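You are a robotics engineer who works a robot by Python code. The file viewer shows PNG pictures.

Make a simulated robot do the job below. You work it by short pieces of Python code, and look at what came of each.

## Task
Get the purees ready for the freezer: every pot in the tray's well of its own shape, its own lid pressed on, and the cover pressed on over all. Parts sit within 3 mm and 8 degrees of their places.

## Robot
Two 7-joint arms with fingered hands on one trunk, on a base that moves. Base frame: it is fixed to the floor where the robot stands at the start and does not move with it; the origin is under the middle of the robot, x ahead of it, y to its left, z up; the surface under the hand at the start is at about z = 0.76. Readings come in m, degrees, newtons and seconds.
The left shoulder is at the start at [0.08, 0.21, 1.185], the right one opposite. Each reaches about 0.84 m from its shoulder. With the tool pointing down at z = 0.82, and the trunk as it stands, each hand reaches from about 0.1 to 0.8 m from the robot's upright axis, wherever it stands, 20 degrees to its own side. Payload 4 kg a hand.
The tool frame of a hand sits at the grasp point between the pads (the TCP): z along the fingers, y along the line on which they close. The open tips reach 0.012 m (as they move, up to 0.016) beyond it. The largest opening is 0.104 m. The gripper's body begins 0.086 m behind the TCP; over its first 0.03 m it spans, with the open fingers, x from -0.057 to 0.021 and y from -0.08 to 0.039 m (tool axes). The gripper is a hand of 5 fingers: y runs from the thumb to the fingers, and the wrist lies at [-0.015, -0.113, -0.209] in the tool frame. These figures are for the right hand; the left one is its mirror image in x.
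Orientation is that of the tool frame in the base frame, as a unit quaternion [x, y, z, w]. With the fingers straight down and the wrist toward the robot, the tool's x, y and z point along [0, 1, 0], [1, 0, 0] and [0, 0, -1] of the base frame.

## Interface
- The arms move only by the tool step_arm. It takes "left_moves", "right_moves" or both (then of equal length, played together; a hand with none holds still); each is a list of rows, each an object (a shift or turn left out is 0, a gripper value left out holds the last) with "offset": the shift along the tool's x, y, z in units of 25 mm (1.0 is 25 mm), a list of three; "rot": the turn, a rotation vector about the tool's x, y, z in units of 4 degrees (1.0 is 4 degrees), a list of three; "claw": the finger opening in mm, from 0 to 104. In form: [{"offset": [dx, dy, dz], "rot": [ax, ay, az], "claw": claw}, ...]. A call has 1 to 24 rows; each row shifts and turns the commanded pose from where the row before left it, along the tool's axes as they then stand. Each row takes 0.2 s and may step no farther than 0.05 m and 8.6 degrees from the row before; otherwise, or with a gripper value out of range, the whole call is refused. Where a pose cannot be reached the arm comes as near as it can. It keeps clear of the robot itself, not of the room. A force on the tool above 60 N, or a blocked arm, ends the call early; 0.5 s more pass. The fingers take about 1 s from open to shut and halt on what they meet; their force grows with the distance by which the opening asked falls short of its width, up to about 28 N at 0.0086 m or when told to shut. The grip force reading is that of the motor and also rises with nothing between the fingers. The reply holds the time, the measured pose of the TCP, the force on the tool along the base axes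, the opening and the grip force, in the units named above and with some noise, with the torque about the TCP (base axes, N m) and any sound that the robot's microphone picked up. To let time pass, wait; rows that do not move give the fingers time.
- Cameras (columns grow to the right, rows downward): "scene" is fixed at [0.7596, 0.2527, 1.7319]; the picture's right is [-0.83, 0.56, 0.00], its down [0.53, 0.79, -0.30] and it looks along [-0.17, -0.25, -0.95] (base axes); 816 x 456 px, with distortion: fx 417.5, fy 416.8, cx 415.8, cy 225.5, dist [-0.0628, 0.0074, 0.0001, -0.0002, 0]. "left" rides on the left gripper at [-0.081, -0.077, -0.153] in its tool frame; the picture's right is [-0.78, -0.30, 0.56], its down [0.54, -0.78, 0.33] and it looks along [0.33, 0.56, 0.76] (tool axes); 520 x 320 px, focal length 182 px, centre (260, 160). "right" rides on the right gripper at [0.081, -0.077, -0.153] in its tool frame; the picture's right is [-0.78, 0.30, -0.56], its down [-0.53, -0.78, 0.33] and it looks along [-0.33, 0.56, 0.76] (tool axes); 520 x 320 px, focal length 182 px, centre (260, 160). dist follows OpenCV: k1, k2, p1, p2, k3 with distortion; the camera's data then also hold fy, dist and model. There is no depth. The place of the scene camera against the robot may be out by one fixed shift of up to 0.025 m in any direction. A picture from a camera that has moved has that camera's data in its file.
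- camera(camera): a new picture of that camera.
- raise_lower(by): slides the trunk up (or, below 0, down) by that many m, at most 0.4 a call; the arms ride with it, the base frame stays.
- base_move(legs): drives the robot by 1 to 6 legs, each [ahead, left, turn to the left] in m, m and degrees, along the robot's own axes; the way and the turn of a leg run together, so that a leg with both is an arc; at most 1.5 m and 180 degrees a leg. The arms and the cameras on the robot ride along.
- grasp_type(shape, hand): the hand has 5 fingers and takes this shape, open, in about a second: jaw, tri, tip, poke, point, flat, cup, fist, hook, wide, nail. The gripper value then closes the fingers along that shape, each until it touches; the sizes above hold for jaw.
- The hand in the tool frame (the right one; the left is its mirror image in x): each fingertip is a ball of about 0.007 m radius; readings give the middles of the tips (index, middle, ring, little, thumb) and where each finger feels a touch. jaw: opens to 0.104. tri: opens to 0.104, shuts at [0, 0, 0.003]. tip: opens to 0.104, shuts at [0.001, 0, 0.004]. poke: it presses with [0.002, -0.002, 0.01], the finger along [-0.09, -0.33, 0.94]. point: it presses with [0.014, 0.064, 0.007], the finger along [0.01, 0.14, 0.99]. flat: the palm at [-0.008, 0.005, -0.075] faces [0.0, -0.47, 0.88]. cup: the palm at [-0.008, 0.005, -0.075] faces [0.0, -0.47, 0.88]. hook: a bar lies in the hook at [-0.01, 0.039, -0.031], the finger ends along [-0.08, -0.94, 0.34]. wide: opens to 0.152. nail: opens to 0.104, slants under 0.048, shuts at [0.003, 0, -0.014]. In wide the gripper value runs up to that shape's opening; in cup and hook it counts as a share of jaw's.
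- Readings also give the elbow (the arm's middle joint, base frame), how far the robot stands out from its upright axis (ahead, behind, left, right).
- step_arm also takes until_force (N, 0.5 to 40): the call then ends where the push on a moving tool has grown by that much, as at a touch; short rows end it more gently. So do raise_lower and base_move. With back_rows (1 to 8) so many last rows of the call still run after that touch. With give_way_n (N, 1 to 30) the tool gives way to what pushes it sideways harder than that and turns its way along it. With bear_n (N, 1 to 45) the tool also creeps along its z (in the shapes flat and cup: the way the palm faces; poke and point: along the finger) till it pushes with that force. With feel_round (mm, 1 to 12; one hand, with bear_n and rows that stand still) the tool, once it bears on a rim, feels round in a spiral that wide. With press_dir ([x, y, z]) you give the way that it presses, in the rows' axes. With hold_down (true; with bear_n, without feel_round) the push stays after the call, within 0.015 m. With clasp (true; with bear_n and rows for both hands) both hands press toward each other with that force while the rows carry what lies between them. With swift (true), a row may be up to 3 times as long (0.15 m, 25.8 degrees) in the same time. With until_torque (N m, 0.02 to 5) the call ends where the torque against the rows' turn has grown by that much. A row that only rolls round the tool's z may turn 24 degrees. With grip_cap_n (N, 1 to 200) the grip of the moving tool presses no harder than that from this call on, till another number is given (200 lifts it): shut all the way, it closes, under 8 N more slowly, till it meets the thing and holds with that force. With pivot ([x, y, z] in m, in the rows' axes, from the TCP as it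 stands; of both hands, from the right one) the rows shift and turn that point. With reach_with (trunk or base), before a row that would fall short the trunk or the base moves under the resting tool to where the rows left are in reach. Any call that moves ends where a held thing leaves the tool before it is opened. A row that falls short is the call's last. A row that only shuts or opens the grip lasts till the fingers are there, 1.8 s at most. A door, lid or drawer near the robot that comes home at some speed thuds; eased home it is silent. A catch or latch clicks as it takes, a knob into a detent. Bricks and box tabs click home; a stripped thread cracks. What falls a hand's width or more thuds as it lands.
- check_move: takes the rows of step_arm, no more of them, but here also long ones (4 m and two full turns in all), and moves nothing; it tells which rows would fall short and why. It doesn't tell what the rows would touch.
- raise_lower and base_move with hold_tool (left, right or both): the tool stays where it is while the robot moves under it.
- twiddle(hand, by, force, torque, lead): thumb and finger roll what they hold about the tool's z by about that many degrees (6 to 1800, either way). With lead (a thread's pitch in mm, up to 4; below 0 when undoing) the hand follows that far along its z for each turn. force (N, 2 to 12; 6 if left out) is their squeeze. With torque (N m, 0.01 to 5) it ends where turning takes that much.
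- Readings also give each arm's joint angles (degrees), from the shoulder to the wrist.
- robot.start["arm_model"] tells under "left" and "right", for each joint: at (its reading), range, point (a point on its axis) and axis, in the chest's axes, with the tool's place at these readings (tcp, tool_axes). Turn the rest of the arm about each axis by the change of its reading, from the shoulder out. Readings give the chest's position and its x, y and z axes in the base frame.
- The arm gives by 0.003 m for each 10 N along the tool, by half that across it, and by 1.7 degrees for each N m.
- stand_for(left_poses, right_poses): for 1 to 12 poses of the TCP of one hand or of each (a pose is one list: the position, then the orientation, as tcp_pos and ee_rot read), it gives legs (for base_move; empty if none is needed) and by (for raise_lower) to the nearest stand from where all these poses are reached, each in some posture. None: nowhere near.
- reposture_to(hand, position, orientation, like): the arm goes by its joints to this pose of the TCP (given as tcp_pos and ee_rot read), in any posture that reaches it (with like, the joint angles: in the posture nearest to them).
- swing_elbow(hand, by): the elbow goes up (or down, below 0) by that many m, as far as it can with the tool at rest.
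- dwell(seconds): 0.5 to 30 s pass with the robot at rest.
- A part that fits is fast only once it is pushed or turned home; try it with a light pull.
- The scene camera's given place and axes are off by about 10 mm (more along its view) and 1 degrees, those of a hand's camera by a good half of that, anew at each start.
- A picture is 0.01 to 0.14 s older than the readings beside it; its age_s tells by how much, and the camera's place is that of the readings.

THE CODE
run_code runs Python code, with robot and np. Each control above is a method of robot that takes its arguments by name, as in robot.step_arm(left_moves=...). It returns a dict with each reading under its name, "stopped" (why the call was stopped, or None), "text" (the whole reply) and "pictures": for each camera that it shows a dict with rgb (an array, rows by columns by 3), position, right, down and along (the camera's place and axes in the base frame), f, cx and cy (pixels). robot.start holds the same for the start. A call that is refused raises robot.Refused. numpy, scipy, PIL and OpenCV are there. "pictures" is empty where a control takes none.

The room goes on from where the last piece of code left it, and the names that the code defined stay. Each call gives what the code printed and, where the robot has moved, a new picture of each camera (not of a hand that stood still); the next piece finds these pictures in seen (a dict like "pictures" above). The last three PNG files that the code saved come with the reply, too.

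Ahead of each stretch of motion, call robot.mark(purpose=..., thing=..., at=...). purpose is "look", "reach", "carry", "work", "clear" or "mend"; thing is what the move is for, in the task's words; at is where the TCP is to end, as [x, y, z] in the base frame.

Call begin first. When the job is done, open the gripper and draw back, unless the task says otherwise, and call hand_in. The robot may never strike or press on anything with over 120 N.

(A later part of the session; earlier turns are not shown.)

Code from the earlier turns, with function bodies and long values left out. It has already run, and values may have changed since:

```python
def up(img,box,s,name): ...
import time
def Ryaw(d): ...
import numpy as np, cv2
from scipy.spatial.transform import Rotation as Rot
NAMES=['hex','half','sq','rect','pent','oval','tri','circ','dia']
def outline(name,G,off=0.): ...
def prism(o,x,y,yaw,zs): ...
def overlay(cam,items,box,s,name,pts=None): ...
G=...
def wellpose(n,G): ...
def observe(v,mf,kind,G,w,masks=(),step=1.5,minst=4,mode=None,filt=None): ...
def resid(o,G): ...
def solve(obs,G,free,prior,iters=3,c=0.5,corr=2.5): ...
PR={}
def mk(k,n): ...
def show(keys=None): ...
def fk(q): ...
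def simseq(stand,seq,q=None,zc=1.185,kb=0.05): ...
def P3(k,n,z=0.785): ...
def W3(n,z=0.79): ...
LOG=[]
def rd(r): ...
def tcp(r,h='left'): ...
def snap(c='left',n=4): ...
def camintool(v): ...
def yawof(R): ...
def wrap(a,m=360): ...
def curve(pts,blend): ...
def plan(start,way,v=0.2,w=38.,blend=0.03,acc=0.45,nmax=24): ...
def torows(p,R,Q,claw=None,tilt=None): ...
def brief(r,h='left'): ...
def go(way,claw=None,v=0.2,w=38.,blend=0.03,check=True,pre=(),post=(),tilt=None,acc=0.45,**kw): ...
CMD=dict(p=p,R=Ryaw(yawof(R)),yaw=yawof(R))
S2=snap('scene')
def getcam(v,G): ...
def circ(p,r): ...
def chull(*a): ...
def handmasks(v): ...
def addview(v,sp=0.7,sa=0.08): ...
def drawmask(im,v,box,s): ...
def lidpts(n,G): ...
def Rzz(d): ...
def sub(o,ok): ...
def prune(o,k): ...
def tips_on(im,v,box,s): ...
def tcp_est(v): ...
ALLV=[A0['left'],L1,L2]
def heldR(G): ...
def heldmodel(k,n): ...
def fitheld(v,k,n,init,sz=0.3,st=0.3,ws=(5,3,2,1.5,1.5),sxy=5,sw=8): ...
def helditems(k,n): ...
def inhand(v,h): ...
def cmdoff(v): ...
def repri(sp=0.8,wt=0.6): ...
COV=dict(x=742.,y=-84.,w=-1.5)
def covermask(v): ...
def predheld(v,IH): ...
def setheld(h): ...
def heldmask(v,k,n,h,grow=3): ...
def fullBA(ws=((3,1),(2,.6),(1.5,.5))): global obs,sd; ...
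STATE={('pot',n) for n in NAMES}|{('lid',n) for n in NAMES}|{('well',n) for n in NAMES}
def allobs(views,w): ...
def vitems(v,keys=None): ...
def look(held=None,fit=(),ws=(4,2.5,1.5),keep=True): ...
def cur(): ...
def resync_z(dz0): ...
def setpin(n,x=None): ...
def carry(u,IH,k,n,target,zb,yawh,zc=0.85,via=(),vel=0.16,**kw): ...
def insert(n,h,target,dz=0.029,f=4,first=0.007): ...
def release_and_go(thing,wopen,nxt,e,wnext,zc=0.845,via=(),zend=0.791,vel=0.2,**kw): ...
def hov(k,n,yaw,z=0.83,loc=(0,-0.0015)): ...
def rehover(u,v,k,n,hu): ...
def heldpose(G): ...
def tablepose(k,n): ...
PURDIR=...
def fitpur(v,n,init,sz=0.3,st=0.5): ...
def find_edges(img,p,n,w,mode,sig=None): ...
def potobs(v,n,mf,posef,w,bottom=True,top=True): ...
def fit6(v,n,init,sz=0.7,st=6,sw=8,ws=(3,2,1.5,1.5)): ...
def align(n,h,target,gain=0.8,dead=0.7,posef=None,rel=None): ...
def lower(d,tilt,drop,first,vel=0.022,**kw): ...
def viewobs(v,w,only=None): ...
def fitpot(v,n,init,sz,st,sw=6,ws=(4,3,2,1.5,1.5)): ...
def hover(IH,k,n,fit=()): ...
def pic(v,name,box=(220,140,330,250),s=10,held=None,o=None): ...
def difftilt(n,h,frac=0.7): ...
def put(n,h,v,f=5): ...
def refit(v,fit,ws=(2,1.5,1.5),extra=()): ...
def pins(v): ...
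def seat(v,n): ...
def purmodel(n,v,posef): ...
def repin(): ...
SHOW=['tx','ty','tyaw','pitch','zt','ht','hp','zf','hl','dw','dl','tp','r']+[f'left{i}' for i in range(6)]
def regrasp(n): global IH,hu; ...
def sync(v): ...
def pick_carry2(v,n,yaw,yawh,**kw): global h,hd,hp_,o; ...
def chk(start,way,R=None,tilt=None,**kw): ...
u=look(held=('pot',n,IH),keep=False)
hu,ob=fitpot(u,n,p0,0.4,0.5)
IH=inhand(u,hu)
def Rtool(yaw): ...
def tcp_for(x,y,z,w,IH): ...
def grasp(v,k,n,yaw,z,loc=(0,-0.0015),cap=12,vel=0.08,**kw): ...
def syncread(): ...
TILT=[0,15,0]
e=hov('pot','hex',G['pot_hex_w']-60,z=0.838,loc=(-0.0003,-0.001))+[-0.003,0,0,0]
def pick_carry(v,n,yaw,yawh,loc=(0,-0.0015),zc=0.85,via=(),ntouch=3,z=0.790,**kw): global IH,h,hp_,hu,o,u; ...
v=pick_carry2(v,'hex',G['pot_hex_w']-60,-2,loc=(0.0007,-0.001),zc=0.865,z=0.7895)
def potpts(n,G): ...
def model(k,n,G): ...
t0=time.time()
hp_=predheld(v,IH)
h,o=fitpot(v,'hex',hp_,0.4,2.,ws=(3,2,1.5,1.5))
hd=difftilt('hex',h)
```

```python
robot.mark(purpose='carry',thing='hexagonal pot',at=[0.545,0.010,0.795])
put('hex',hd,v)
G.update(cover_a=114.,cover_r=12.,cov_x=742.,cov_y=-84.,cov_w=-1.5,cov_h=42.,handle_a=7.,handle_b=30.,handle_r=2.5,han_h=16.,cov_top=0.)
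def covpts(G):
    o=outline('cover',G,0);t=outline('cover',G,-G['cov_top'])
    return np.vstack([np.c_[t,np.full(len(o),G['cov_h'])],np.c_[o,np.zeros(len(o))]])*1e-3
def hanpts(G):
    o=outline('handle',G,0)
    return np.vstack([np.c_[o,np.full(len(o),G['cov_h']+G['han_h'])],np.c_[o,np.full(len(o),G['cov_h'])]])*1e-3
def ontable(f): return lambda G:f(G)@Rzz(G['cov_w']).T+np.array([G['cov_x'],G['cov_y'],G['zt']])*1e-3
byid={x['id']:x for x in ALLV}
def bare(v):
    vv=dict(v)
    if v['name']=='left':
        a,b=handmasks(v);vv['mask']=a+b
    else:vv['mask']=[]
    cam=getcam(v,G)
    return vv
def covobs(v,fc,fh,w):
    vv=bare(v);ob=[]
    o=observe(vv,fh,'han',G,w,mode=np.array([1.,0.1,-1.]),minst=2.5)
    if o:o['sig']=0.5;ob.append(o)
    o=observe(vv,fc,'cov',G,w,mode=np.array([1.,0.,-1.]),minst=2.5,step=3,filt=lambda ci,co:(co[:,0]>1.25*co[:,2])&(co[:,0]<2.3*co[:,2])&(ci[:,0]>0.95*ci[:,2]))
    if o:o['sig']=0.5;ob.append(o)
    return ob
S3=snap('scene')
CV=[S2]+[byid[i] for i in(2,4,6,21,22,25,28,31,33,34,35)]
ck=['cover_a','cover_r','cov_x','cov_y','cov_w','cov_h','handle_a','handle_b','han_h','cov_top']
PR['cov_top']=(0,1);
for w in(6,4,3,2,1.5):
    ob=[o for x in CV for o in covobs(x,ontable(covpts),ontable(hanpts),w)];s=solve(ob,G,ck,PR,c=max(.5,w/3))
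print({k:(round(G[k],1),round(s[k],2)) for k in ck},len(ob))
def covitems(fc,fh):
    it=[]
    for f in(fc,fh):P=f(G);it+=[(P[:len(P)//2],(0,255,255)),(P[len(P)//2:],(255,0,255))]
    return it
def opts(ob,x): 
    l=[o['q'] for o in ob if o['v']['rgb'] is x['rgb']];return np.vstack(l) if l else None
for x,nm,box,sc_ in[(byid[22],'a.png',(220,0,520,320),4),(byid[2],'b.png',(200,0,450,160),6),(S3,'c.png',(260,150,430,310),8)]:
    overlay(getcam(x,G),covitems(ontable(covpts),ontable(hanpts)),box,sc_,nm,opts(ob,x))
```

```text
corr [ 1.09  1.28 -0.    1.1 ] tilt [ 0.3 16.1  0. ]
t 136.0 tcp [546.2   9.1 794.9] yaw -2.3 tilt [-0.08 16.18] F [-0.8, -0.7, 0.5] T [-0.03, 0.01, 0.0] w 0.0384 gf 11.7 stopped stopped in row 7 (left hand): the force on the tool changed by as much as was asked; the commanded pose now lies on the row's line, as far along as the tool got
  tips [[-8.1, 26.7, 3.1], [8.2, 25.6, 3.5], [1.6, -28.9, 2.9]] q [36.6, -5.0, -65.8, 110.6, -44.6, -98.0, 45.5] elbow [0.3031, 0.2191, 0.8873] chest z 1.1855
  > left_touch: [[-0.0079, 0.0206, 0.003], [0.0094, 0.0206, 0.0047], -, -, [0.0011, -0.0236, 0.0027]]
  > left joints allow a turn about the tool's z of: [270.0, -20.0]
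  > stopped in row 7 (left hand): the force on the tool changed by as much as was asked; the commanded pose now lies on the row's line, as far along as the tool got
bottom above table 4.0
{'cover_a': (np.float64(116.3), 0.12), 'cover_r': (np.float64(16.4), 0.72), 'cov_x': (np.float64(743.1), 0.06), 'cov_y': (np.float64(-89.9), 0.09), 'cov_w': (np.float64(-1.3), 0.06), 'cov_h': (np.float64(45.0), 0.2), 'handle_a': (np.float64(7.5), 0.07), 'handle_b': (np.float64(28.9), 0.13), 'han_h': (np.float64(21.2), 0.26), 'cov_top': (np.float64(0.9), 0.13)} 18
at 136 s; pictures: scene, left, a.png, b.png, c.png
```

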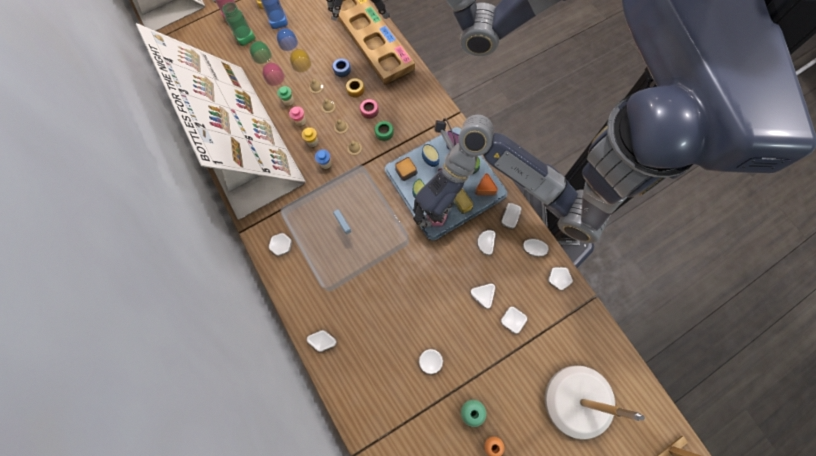

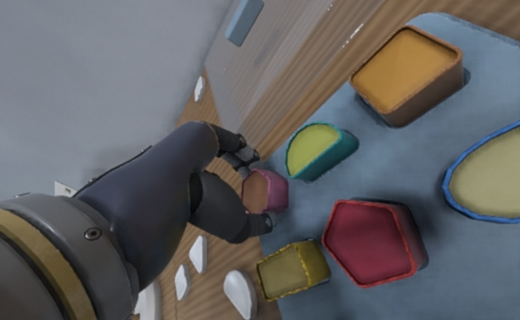

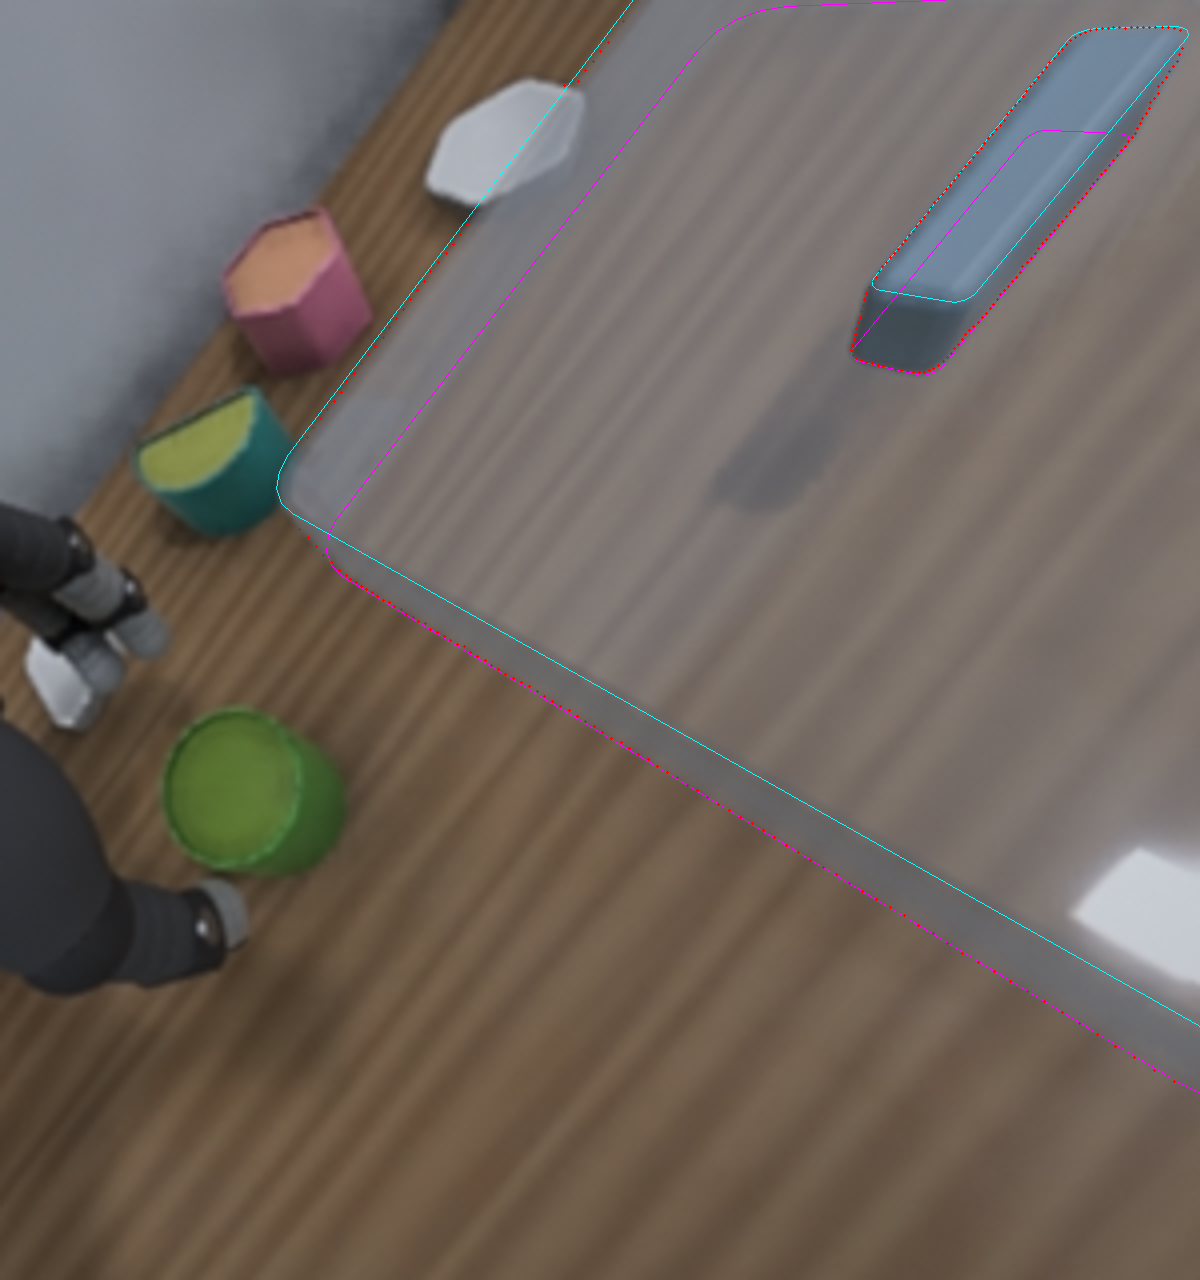

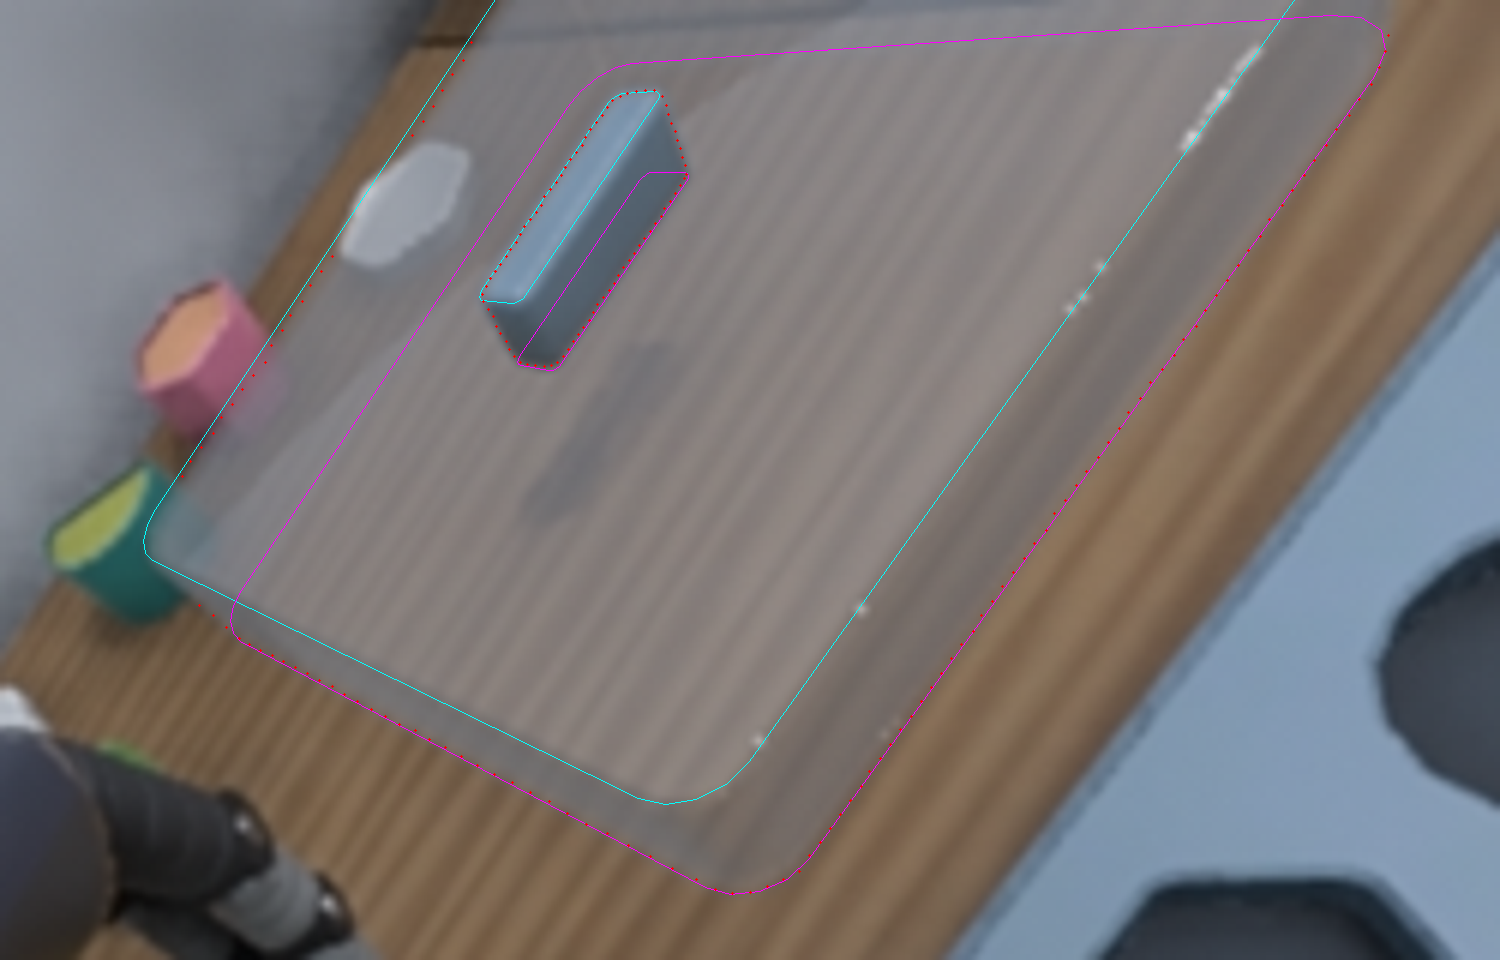

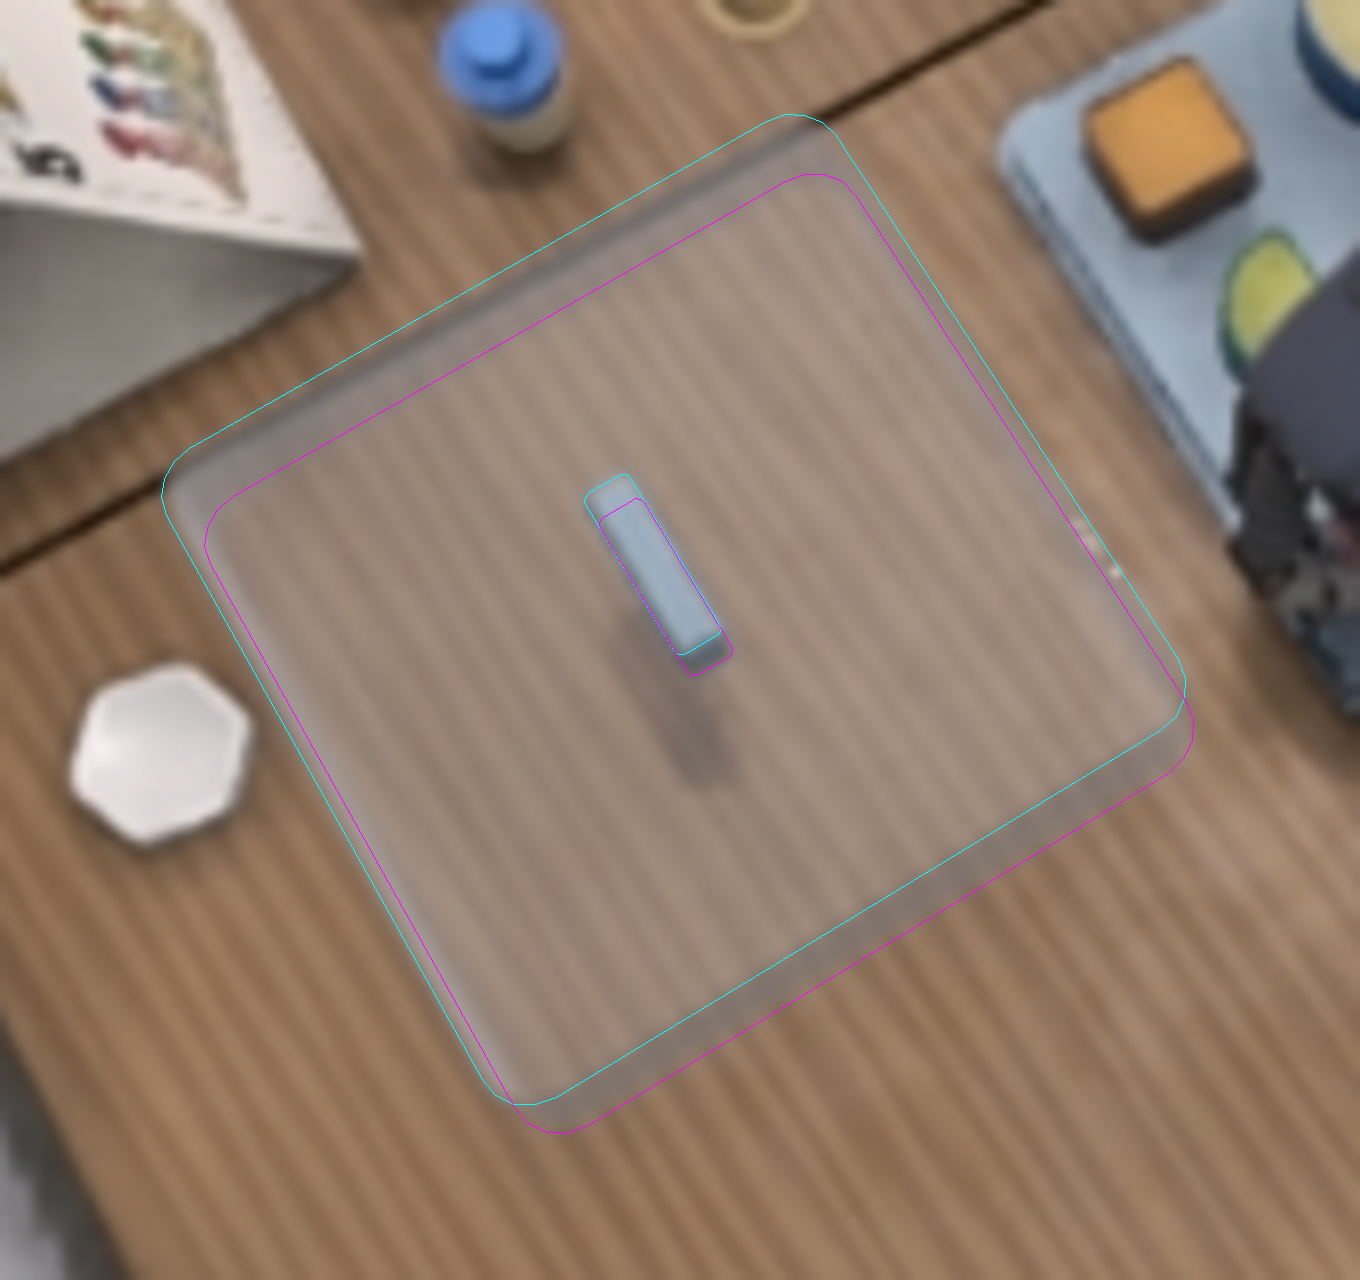

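```python
COV.update(x=G['cov_x'],y=G['cov_y'],w=G['cov_w'])
TILT=[0,0,0];syncread()
e=hov('lid','circ',-30,z=0.792,loc=(-0.0003,-0.001))+[0.001,0,0,0]
r=release_and_go('hexagonal pot',50,'round lid',e,64,zc=0.84,zend=0.772)
v=look(fit=[('lid','circ')]);sync(v);pic(v,'a.png',(160,0,520,320),4);up(v['rgb'],(220,140,330,250),10,'b.png')
```

```text
t 138.0 tcp [547.5  11.4 794.7] yaw -2.3 tilt [-0.16 16.1 ] F [0.5, 0.2, -0.8] T [0.03, -0.01, -0.03] w 0.0501 gf 0.1 stopped None
  tips [[-9.3, 31.9, 4.3], [8.7, 32.5, 4.5], [0.4, -32.9, 2.5]] q [36.6, -5.3, -65.5, 110.5, -44.8, -97.6, 45.3] elbow [0.2991, 0.2194, 0.8886] chest z 1.1856
  > left_mean force: [0.0, -0.05, 0.21]
  > left joints allow a turn about the tool's z of: [270.0, -20.0]
t 141.8 tcp [747.  282.3 790.8] yaw -30.2 tilt [0.04 0.16] F [-0.5, -0.1, -0.5] T [0.01, 0.02, -0.03] w 0.0629 gf 0.1 stopped None
  tips [[-8.9, 39.0, 3.5], [8.4, 38.4, 4.2], [-0.1, -40.0, 2.6]] q [70.9, 17.7, -13.1, 89.7, 32.8, -82.9, -49.6] elbow [0.3895, 0.2463, 0.8933] chest z 1.1842
  > left joints allow a turn about the tool's z of: [150.0, -230.0]
  reading-cmd [ 1.6  0.8 -1.2] rows 13
view 36 [-1.22 -0.11  0.51 -0.02 -0.    0.  ] sd [0.5  0.58 0.71] tcp_est [746.4 282.4 790.4]
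  res {'lid_circ': (34, 0.09), 'lid_dia': (30, 0.11)}
  fit {'lid_circ_x': (744.1, -0.3, 0.7), 'lid_circ_y': (281.6, -0.1, 0.6), 'lid_circ_w': (0.0, 0.0, 0.1)}
at 142 s; pictures: scene, left, a.png, b.png
```

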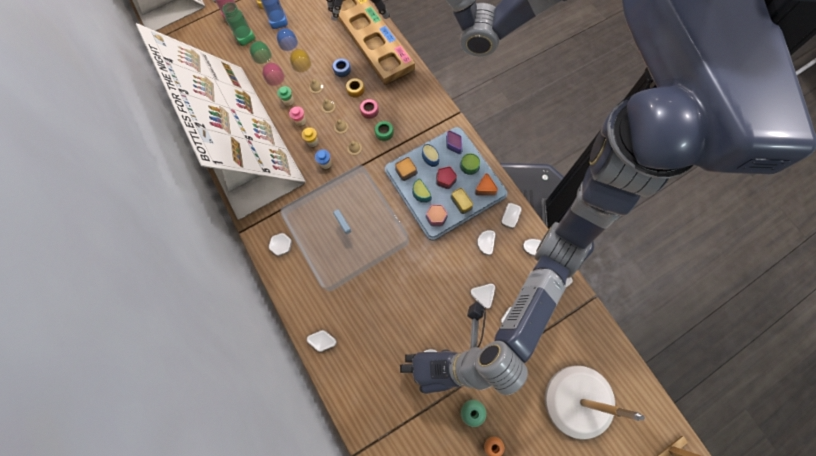

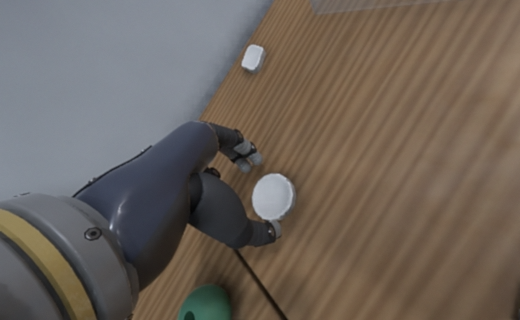

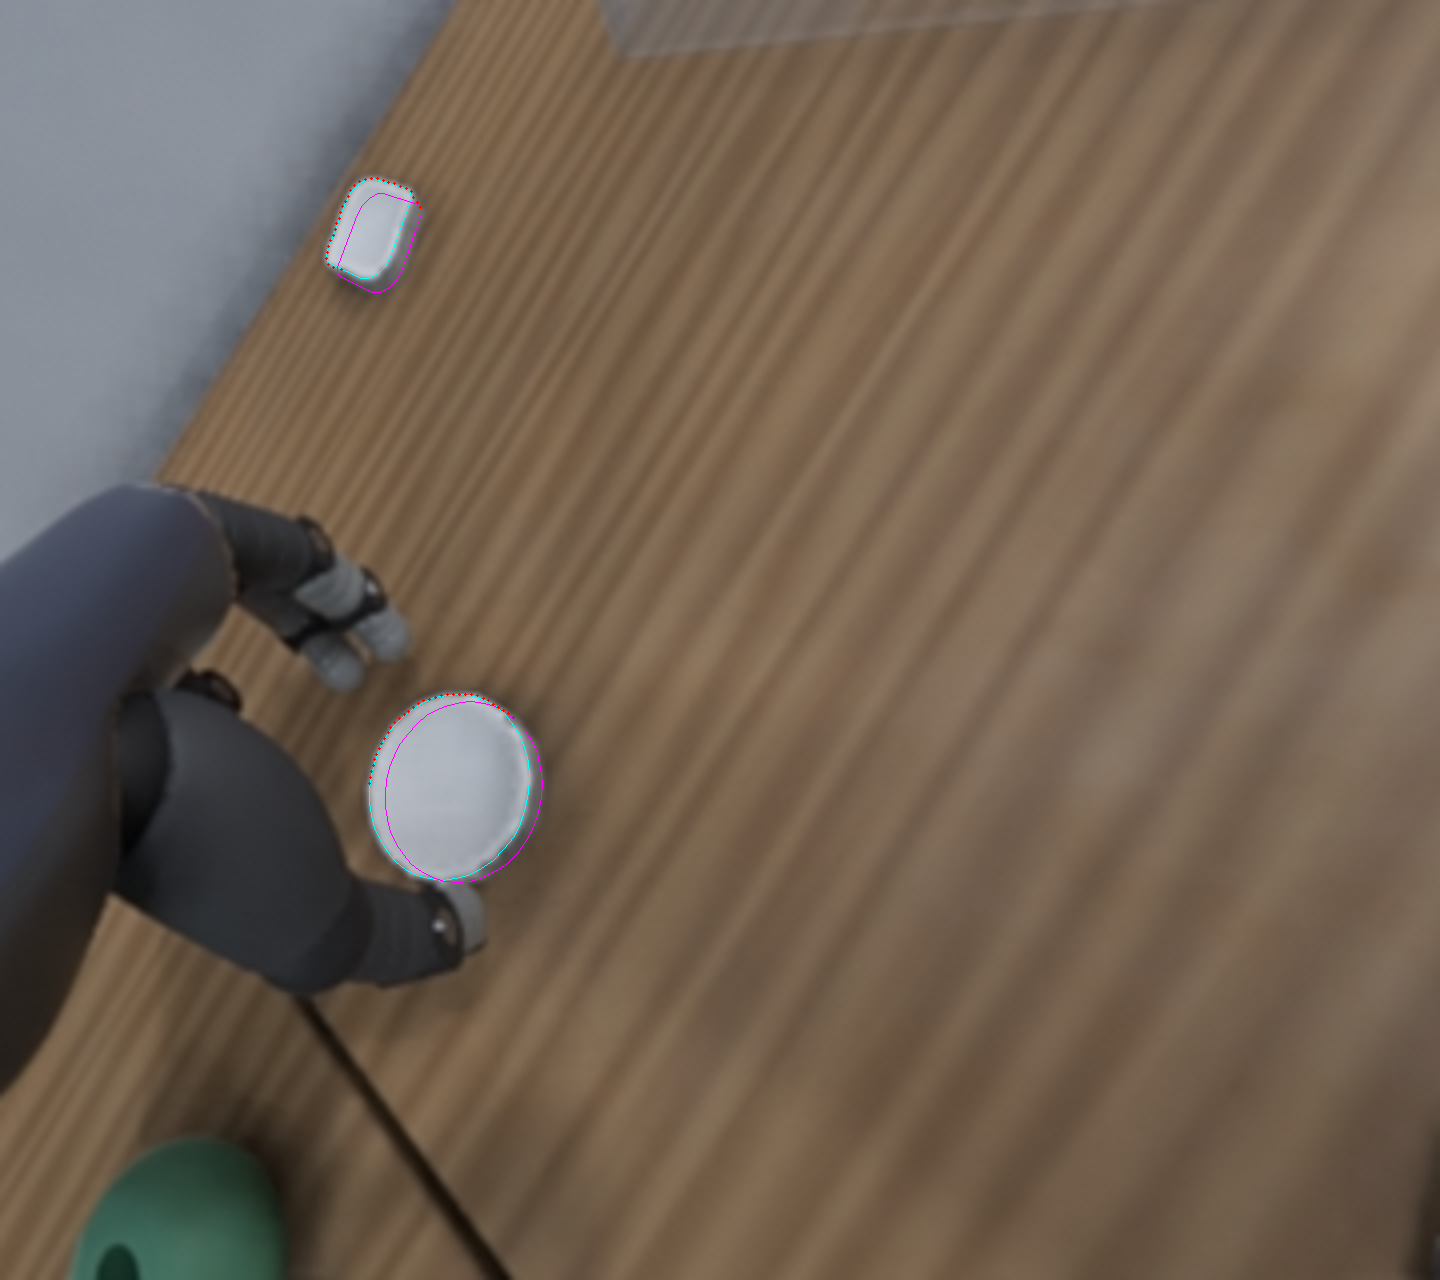

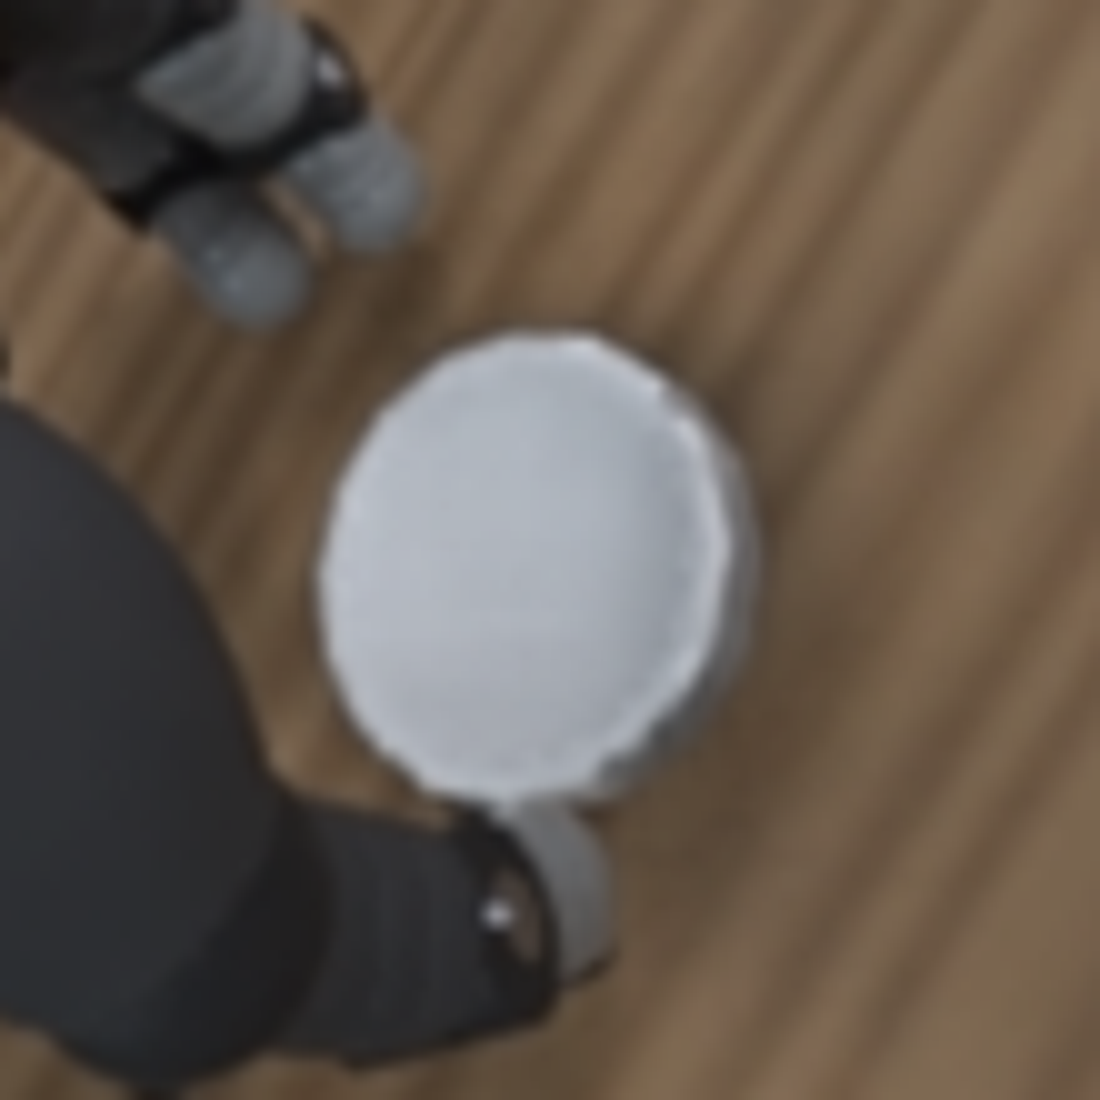

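```python
def lidtop(mf):
    def f(G):P=mf(G);return P[:len(P)//2]
    return f
def lidobs(v,mf,w,masks=()):
    o=observe(v,lidtop(mf),'lid',G,w,step=1.,minst=7,masks=masks)
    if o:o['sig']=0.3
    return [o] if o else []
def fitlid(v,n,init,sz=0.3,st=0.5,sw=6,ws=(4,2.5,1.5,1.2,1.2)):
    setheld(init);vv=dict(v);vv['mask']=v['thumb']
    pr={'h_x':(init[0],5),'h_y':(init[1],5),'h_z':(init[2],sz),'h_w':(init[3],0.1 if n=='circ' else sw),'h_a':(0,st),'h_b':(0,st)}
    for w in ws:
        ob=lidobs(vv,heldmodel('lid',n),w);s=solve(ob,G,list(pr),pr,c=max(.4,w/3))
    out=np.array([G['h_'+c] for c in 'xyzwab']);rr=resid(ob[0],G)
    print('lid',np.round(out,1),np.round(list(s.values()),2),'n',len(rr),'res %.2f mean %.2f'%(np.median(np.abs(rr)),np.median(rr)));return out,ob
def grasplid(v,n,yaw,loc=(0,-0.001),cap=14):
    global ZT
    hl_,_=fitlid(v,n,[G[f'lid_{n}_x'],G[f'lid_{n}_y'],G['zt'],G[f'lid_{n}_w'],0,0],sz=0.5,st=0.3,ws=(2.5,1.5,1.2))
    ob_=np.array([hl_[0]/1e3,hl_[1]/1e3,0.]);tgt=ob_-Ryaw(yaw)@np.array([loc[0],loc[1],0])
    pe,Re=tcp_est(v);d=np.r_[(tgt-pe)[:2],0,wrap(yaw-yawof(Re))];print('corr',np.round(d*[1e3,1e3,1e3,1],1))
    dz=lower(d,TILT,pe[2]-0.7665,0.005,vel=0.025,until_force=2.5)
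    print('contact z',tcp(LOG[-1])[0][2])
    r=rd(robot.step_arm(left_moves=[{'claw':0},{'claw':0}],grip_cap_n=cap));brief(r)
    STATE.discard(('lid',n));z=tcp(r)[0][2];ob_[2]=G['zt']/1e3;tgt[2]=z
    IH0=dict(p=Rtool(yaw).T@(ob_-tgt),w=wrap(hl_[3]-yaw))
    u=look(held=('lid',n,IH0),keep=False);p0=predheld(u,IH0);p0[2]=G['zt']
    h,ob=fitlid(u,n,p0,0.4,0.5);IH=inhand(u,h);IH['w']=wrap(IH['w']);print('inhand',np.round(IH['p']*1e3,1),round(IH['w'],1))
    pic(u,'a.png',held=('lid',n),o=ob)
    return u,h,IH
u,hu,IH=grasplid(v,'circ',-30,loc=(-0.0003,-0.001))
up(u['rgb'],(220,140,330,250),10,'b.png')
```

```text
lid [744.2 281.4 761.    0.    0.1   0. ] [0.3  0.17 0.45 0.1  0.29 0.27] n 95 res 0.16 mean 0.06
corr [-1.2 -1.3  0.   0.1]
t 143.6 tcp [745.7 280.4 772.5] yaw -30.0 tilt [-0.03 -0.41] F [-0.9, 0.2, -1.1] T [-0.03, -0.02, 0.02] w 0.0629 gf 0.0 stopped stopped in row 6 (left hand): the force on the tool changed by as much as was asked; the commanded pose now lies on the row's line, as far along as the tool got
  tips [[-8.9, 39.0, 3.5], [8.4, 38.4, 4.2], [-0.1, -40.0, 2.6]] q [70.7, 16.6, -12.9, 87.4, 33.0, -80.4, -51.2] elbow [0.3876, 0.246, 0.8903] chest z 1.1842
  > left joints allow a turn about the tool's z of: [150.0, -220.0]
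  > stopped in row 6 (left hand): the force on the tool changed by as much as was asked; the commanded pose now lies on the row's line, as far along as the tool got
contact z 0.7725
t 145.3 tcp [745.5 280.3 772.5] yaw -30.0 tilt [-0.03 -0.41] F [0.2, 0.2, 0.1] T [-0.02, 0.01, 0.02] w 0.0441 gf 14.1 stopped None
  tips [[-9.2, 28.9, 4.2], [9.6, 29.1, 3.6], [0.5, -31.2, 2.9]] q [70.7, 16.6, -12.9, 87.4, 32.9, -80.5, -51.1] elbow [0.3876, 0.246, 0.8903] chest z 1.1842
  > left_mean force: [0.17, -0.12, 0.24]
  > left_touch: [[-0.0072, 0.0243, 0.0045], [0.0085, 0.0247, 0.0044], -, -, [0.0008, -0.0261, 0.0031]]
  > left joints allow a turn about the tool's z of: [150.0, -220.0]
view 37 [ 0.63  0.43  0.27 -0.02  0.01  0.  ] sd [0.52 0.62 0.72] tcp_est [745.6 280.7 772.5]
  res {'lid_dia': (30, 0.09)}
lid [745.8 281.3 761.1  -0.1   0.1  -0. ] [0.31 0.19 0.39 0.1  0.48 0.4 ] n 78 res 0.21 mean -0.00
inhand [ 0.7 -0.1 11.4] 30.0
at 145 s; pictures: scene, left, a.png, b.png
```

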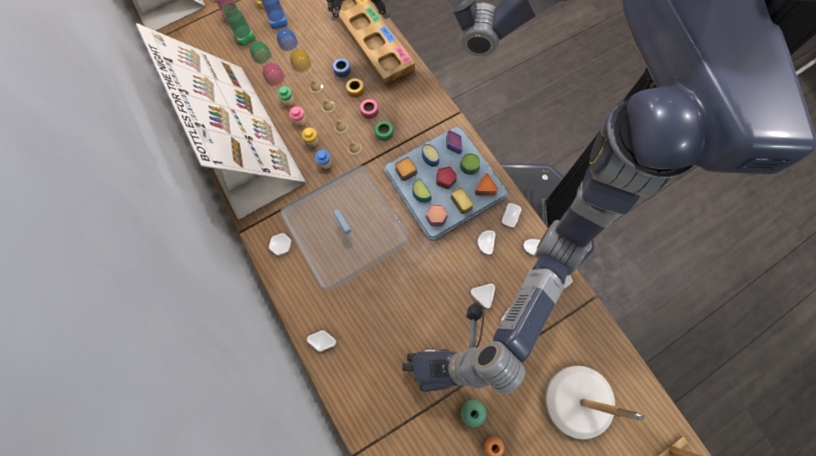

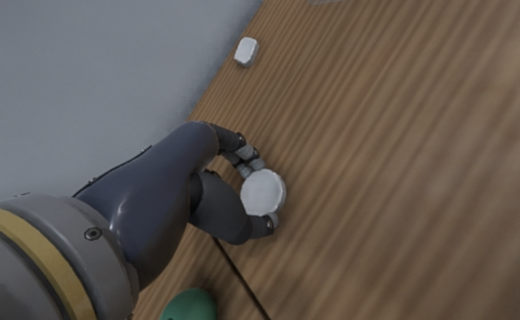

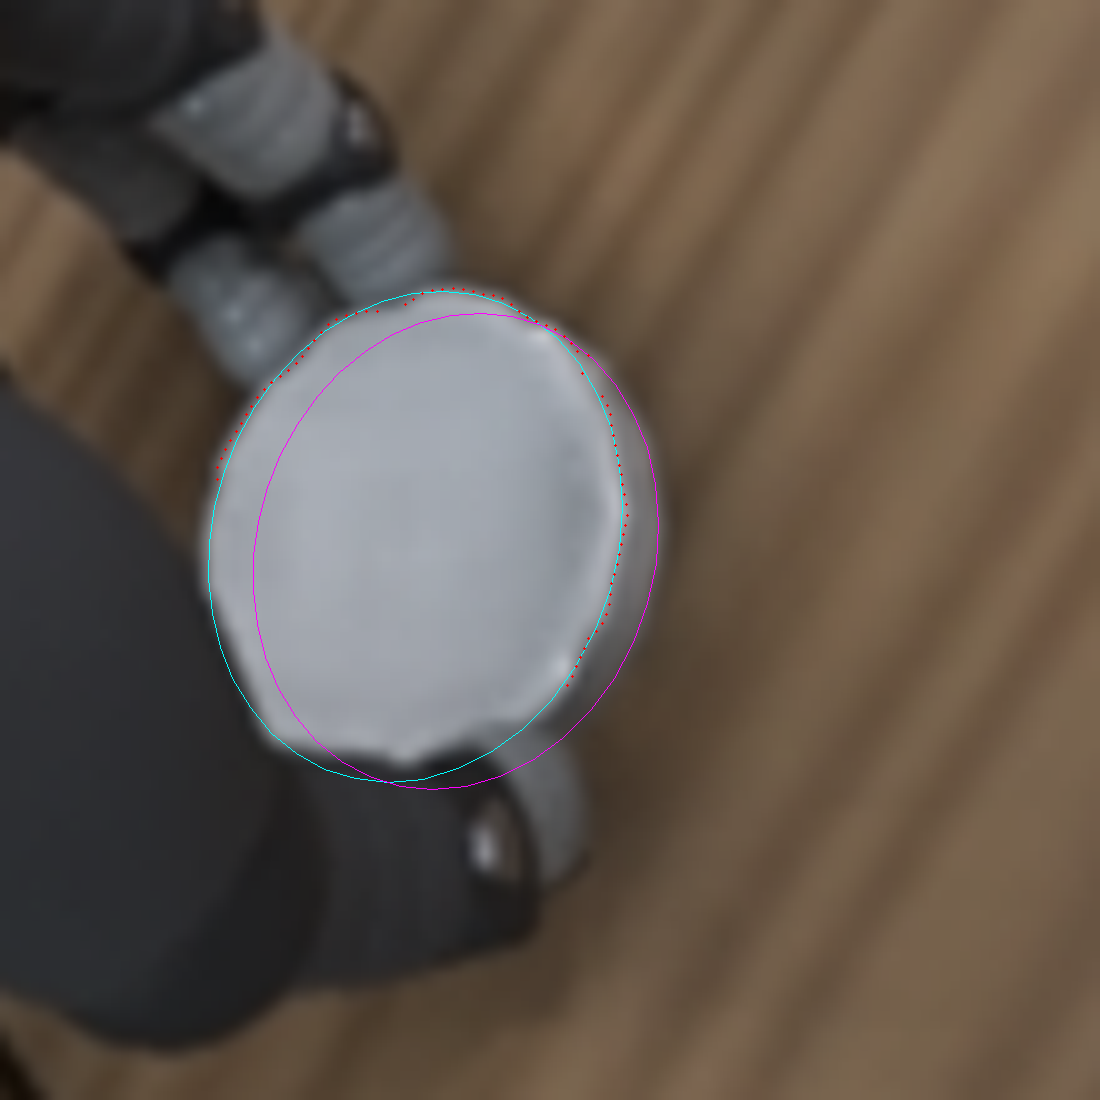

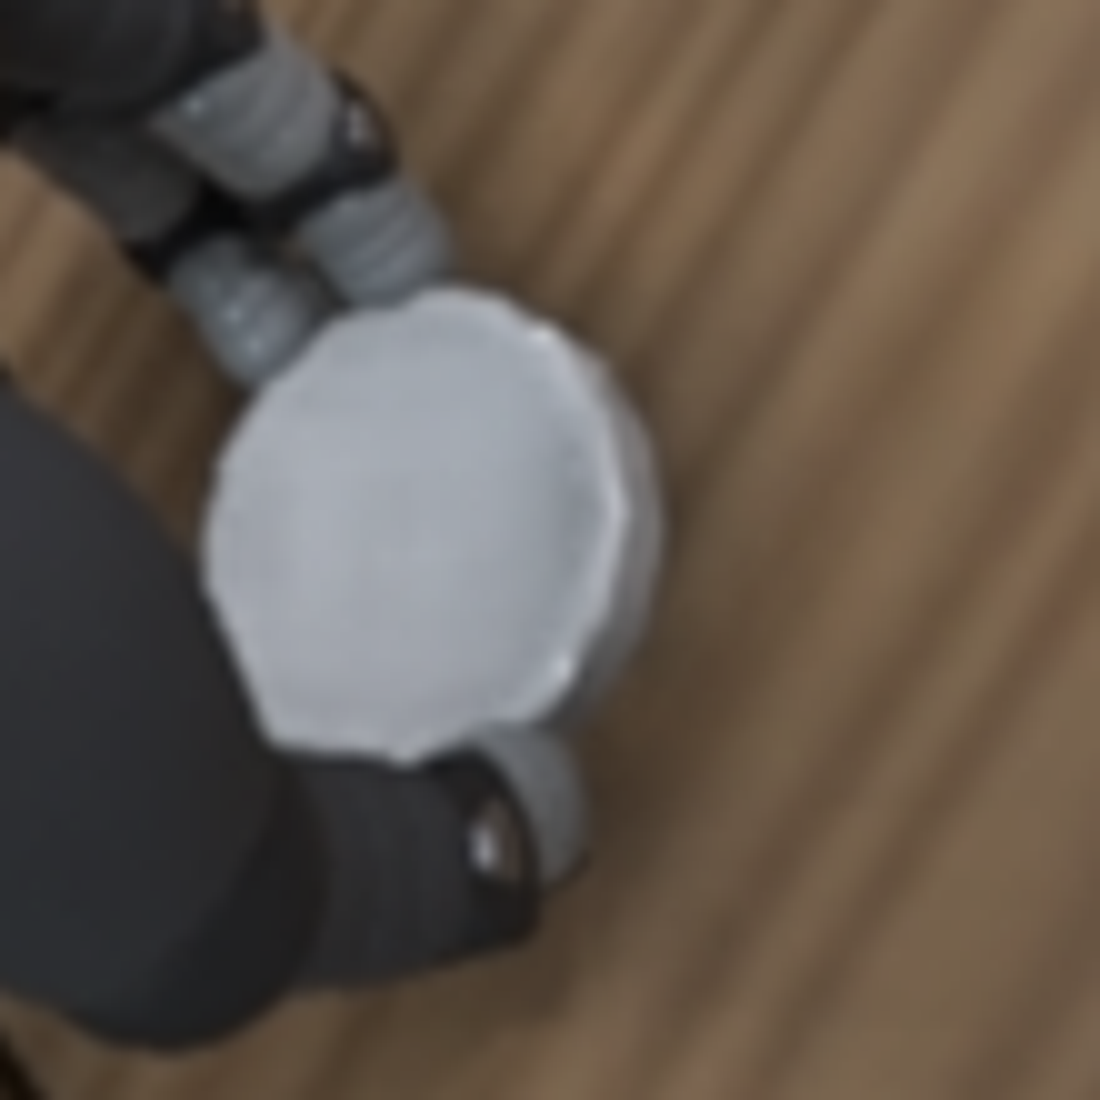

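```python
import inspect
names=[k for k,v in globals().items() if inspect.isfunction(v)]
print(names)
import linecache
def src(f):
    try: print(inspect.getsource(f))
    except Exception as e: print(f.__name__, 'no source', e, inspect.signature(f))
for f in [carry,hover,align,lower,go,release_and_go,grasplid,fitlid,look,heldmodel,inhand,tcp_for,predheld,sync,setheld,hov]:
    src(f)
```

```text
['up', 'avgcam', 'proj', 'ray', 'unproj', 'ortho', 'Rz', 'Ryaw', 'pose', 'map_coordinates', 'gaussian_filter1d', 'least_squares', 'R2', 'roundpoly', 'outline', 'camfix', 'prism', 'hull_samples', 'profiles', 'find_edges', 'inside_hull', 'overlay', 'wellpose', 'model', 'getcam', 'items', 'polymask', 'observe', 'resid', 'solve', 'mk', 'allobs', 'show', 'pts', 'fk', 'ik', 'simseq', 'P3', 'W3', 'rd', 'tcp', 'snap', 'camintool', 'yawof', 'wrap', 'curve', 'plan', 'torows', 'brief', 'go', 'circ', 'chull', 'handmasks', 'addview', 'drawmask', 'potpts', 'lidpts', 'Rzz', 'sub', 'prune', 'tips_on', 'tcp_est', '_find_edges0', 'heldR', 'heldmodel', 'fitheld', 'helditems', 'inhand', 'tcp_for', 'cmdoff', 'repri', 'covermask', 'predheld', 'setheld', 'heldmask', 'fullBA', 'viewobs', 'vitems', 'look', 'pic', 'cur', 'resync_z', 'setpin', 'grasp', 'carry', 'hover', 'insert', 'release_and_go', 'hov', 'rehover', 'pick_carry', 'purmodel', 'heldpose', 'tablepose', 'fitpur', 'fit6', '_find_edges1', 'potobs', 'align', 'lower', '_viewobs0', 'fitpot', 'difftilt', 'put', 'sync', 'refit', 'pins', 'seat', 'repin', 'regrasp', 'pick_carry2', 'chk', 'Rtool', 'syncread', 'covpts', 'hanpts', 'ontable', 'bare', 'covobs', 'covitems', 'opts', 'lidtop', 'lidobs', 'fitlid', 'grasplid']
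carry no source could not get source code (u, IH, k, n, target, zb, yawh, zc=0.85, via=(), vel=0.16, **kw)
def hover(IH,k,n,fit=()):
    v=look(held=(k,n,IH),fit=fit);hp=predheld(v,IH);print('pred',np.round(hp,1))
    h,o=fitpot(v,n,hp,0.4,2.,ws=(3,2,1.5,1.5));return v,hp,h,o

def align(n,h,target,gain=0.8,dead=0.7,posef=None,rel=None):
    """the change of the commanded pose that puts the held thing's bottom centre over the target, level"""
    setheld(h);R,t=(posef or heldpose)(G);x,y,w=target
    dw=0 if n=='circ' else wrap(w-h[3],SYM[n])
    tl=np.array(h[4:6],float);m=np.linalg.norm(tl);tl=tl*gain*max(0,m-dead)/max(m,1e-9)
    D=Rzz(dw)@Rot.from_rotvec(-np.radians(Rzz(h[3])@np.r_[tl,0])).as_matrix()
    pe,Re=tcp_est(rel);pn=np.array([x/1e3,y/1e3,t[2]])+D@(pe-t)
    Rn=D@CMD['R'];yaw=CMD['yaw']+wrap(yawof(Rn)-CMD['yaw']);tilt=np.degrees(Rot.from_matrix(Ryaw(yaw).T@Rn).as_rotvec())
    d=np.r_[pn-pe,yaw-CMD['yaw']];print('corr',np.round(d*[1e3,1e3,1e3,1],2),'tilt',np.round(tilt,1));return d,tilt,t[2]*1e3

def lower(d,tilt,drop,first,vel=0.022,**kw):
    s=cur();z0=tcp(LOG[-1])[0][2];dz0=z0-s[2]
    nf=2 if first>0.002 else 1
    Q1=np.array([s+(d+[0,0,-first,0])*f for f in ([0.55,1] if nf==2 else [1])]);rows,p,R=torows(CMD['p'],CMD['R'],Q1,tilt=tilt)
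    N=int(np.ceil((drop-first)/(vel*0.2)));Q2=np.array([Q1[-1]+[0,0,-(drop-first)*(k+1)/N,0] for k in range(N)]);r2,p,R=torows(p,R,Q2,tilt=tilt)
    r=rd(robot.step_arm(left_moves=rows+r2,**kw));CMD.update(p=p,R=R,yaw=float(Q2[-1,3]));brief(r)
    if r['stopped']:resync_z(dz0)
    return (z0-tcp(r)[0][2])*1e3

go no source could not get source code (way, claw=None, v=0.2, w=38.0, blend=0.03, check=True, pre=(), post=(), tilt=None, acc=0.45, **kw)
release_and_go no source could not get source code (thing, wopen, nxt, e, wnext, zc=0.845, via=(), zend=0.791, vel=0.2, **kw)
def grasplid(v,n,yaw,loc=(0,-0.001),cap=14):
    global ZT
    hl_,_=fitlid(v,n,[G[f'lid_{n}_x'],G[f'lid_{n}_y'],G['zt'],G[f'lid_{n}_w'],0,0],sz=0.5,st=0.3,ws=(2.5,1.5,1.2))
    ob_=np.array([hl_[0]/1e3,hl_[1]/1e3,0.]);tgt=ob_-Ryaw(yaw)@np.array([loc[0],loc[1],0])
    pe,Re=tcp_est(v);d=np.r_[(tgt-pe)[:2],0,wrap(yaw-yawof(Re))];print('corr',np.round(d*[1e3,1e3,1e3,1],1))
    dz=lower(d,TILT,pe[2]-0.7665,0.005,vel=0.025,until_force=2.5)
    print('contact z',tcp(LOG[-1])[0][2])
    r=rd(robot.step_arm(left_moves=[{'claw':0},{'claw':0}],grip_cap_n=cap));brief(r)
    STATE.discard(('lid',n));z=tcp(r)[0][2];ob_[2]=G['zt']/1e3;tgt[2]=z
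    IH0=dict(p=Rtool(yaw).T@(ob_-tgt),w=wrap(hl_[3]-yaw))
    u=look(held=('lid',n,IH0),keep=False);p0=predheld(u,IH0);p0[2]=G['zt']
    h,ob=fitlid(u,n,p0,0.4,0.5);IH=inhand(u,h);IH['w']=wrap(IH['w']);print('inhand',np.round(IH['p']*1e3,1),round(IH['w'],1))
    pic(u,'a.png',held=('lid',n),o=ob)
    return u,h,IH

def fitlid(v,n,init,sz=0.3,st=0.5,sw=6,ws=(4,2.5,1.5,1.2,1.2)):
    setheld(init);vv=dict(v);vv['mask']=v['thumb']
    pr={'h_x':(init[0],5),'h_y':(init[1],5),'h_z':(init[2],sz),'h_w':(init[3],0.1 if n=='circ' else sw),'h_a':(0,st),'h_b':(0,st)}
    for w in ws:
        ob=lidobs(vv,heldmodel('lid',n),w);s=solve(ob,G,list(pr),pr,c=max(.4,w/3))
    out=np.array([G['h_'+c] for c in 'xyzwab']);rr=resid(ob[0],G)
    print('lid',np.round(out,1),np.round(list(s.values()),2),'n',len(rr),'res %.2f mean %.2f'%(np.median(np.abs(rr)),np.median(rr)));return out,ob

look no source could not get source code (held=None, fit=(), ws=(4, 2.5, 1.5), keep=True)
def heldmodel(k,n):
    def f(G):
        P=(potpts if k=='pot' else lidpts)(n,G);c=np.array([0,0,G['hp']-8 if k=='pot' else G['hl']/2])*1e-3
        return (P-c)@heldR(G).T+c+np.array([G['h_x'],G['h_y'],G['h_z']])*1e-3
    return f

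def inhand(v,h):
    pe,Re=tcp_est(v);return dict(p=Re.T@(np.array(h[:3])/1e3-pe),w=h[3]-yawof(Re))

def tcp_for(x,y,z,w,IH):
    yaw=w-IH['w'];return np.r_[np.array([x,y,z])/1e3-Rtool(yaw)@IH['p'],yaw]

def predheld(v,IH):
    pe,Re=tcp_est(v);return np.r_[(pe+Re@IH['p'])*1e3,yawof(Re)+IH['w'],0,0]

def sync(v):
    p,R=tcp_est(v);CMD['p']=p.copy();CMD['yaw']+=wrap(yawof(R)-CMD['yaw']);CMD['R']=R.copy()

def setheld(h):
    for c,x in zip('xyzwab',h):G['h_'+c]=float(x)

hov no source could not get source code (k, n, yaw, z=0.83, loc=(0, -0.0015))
at 145 s; pictures: none, as the robot has not moved
```

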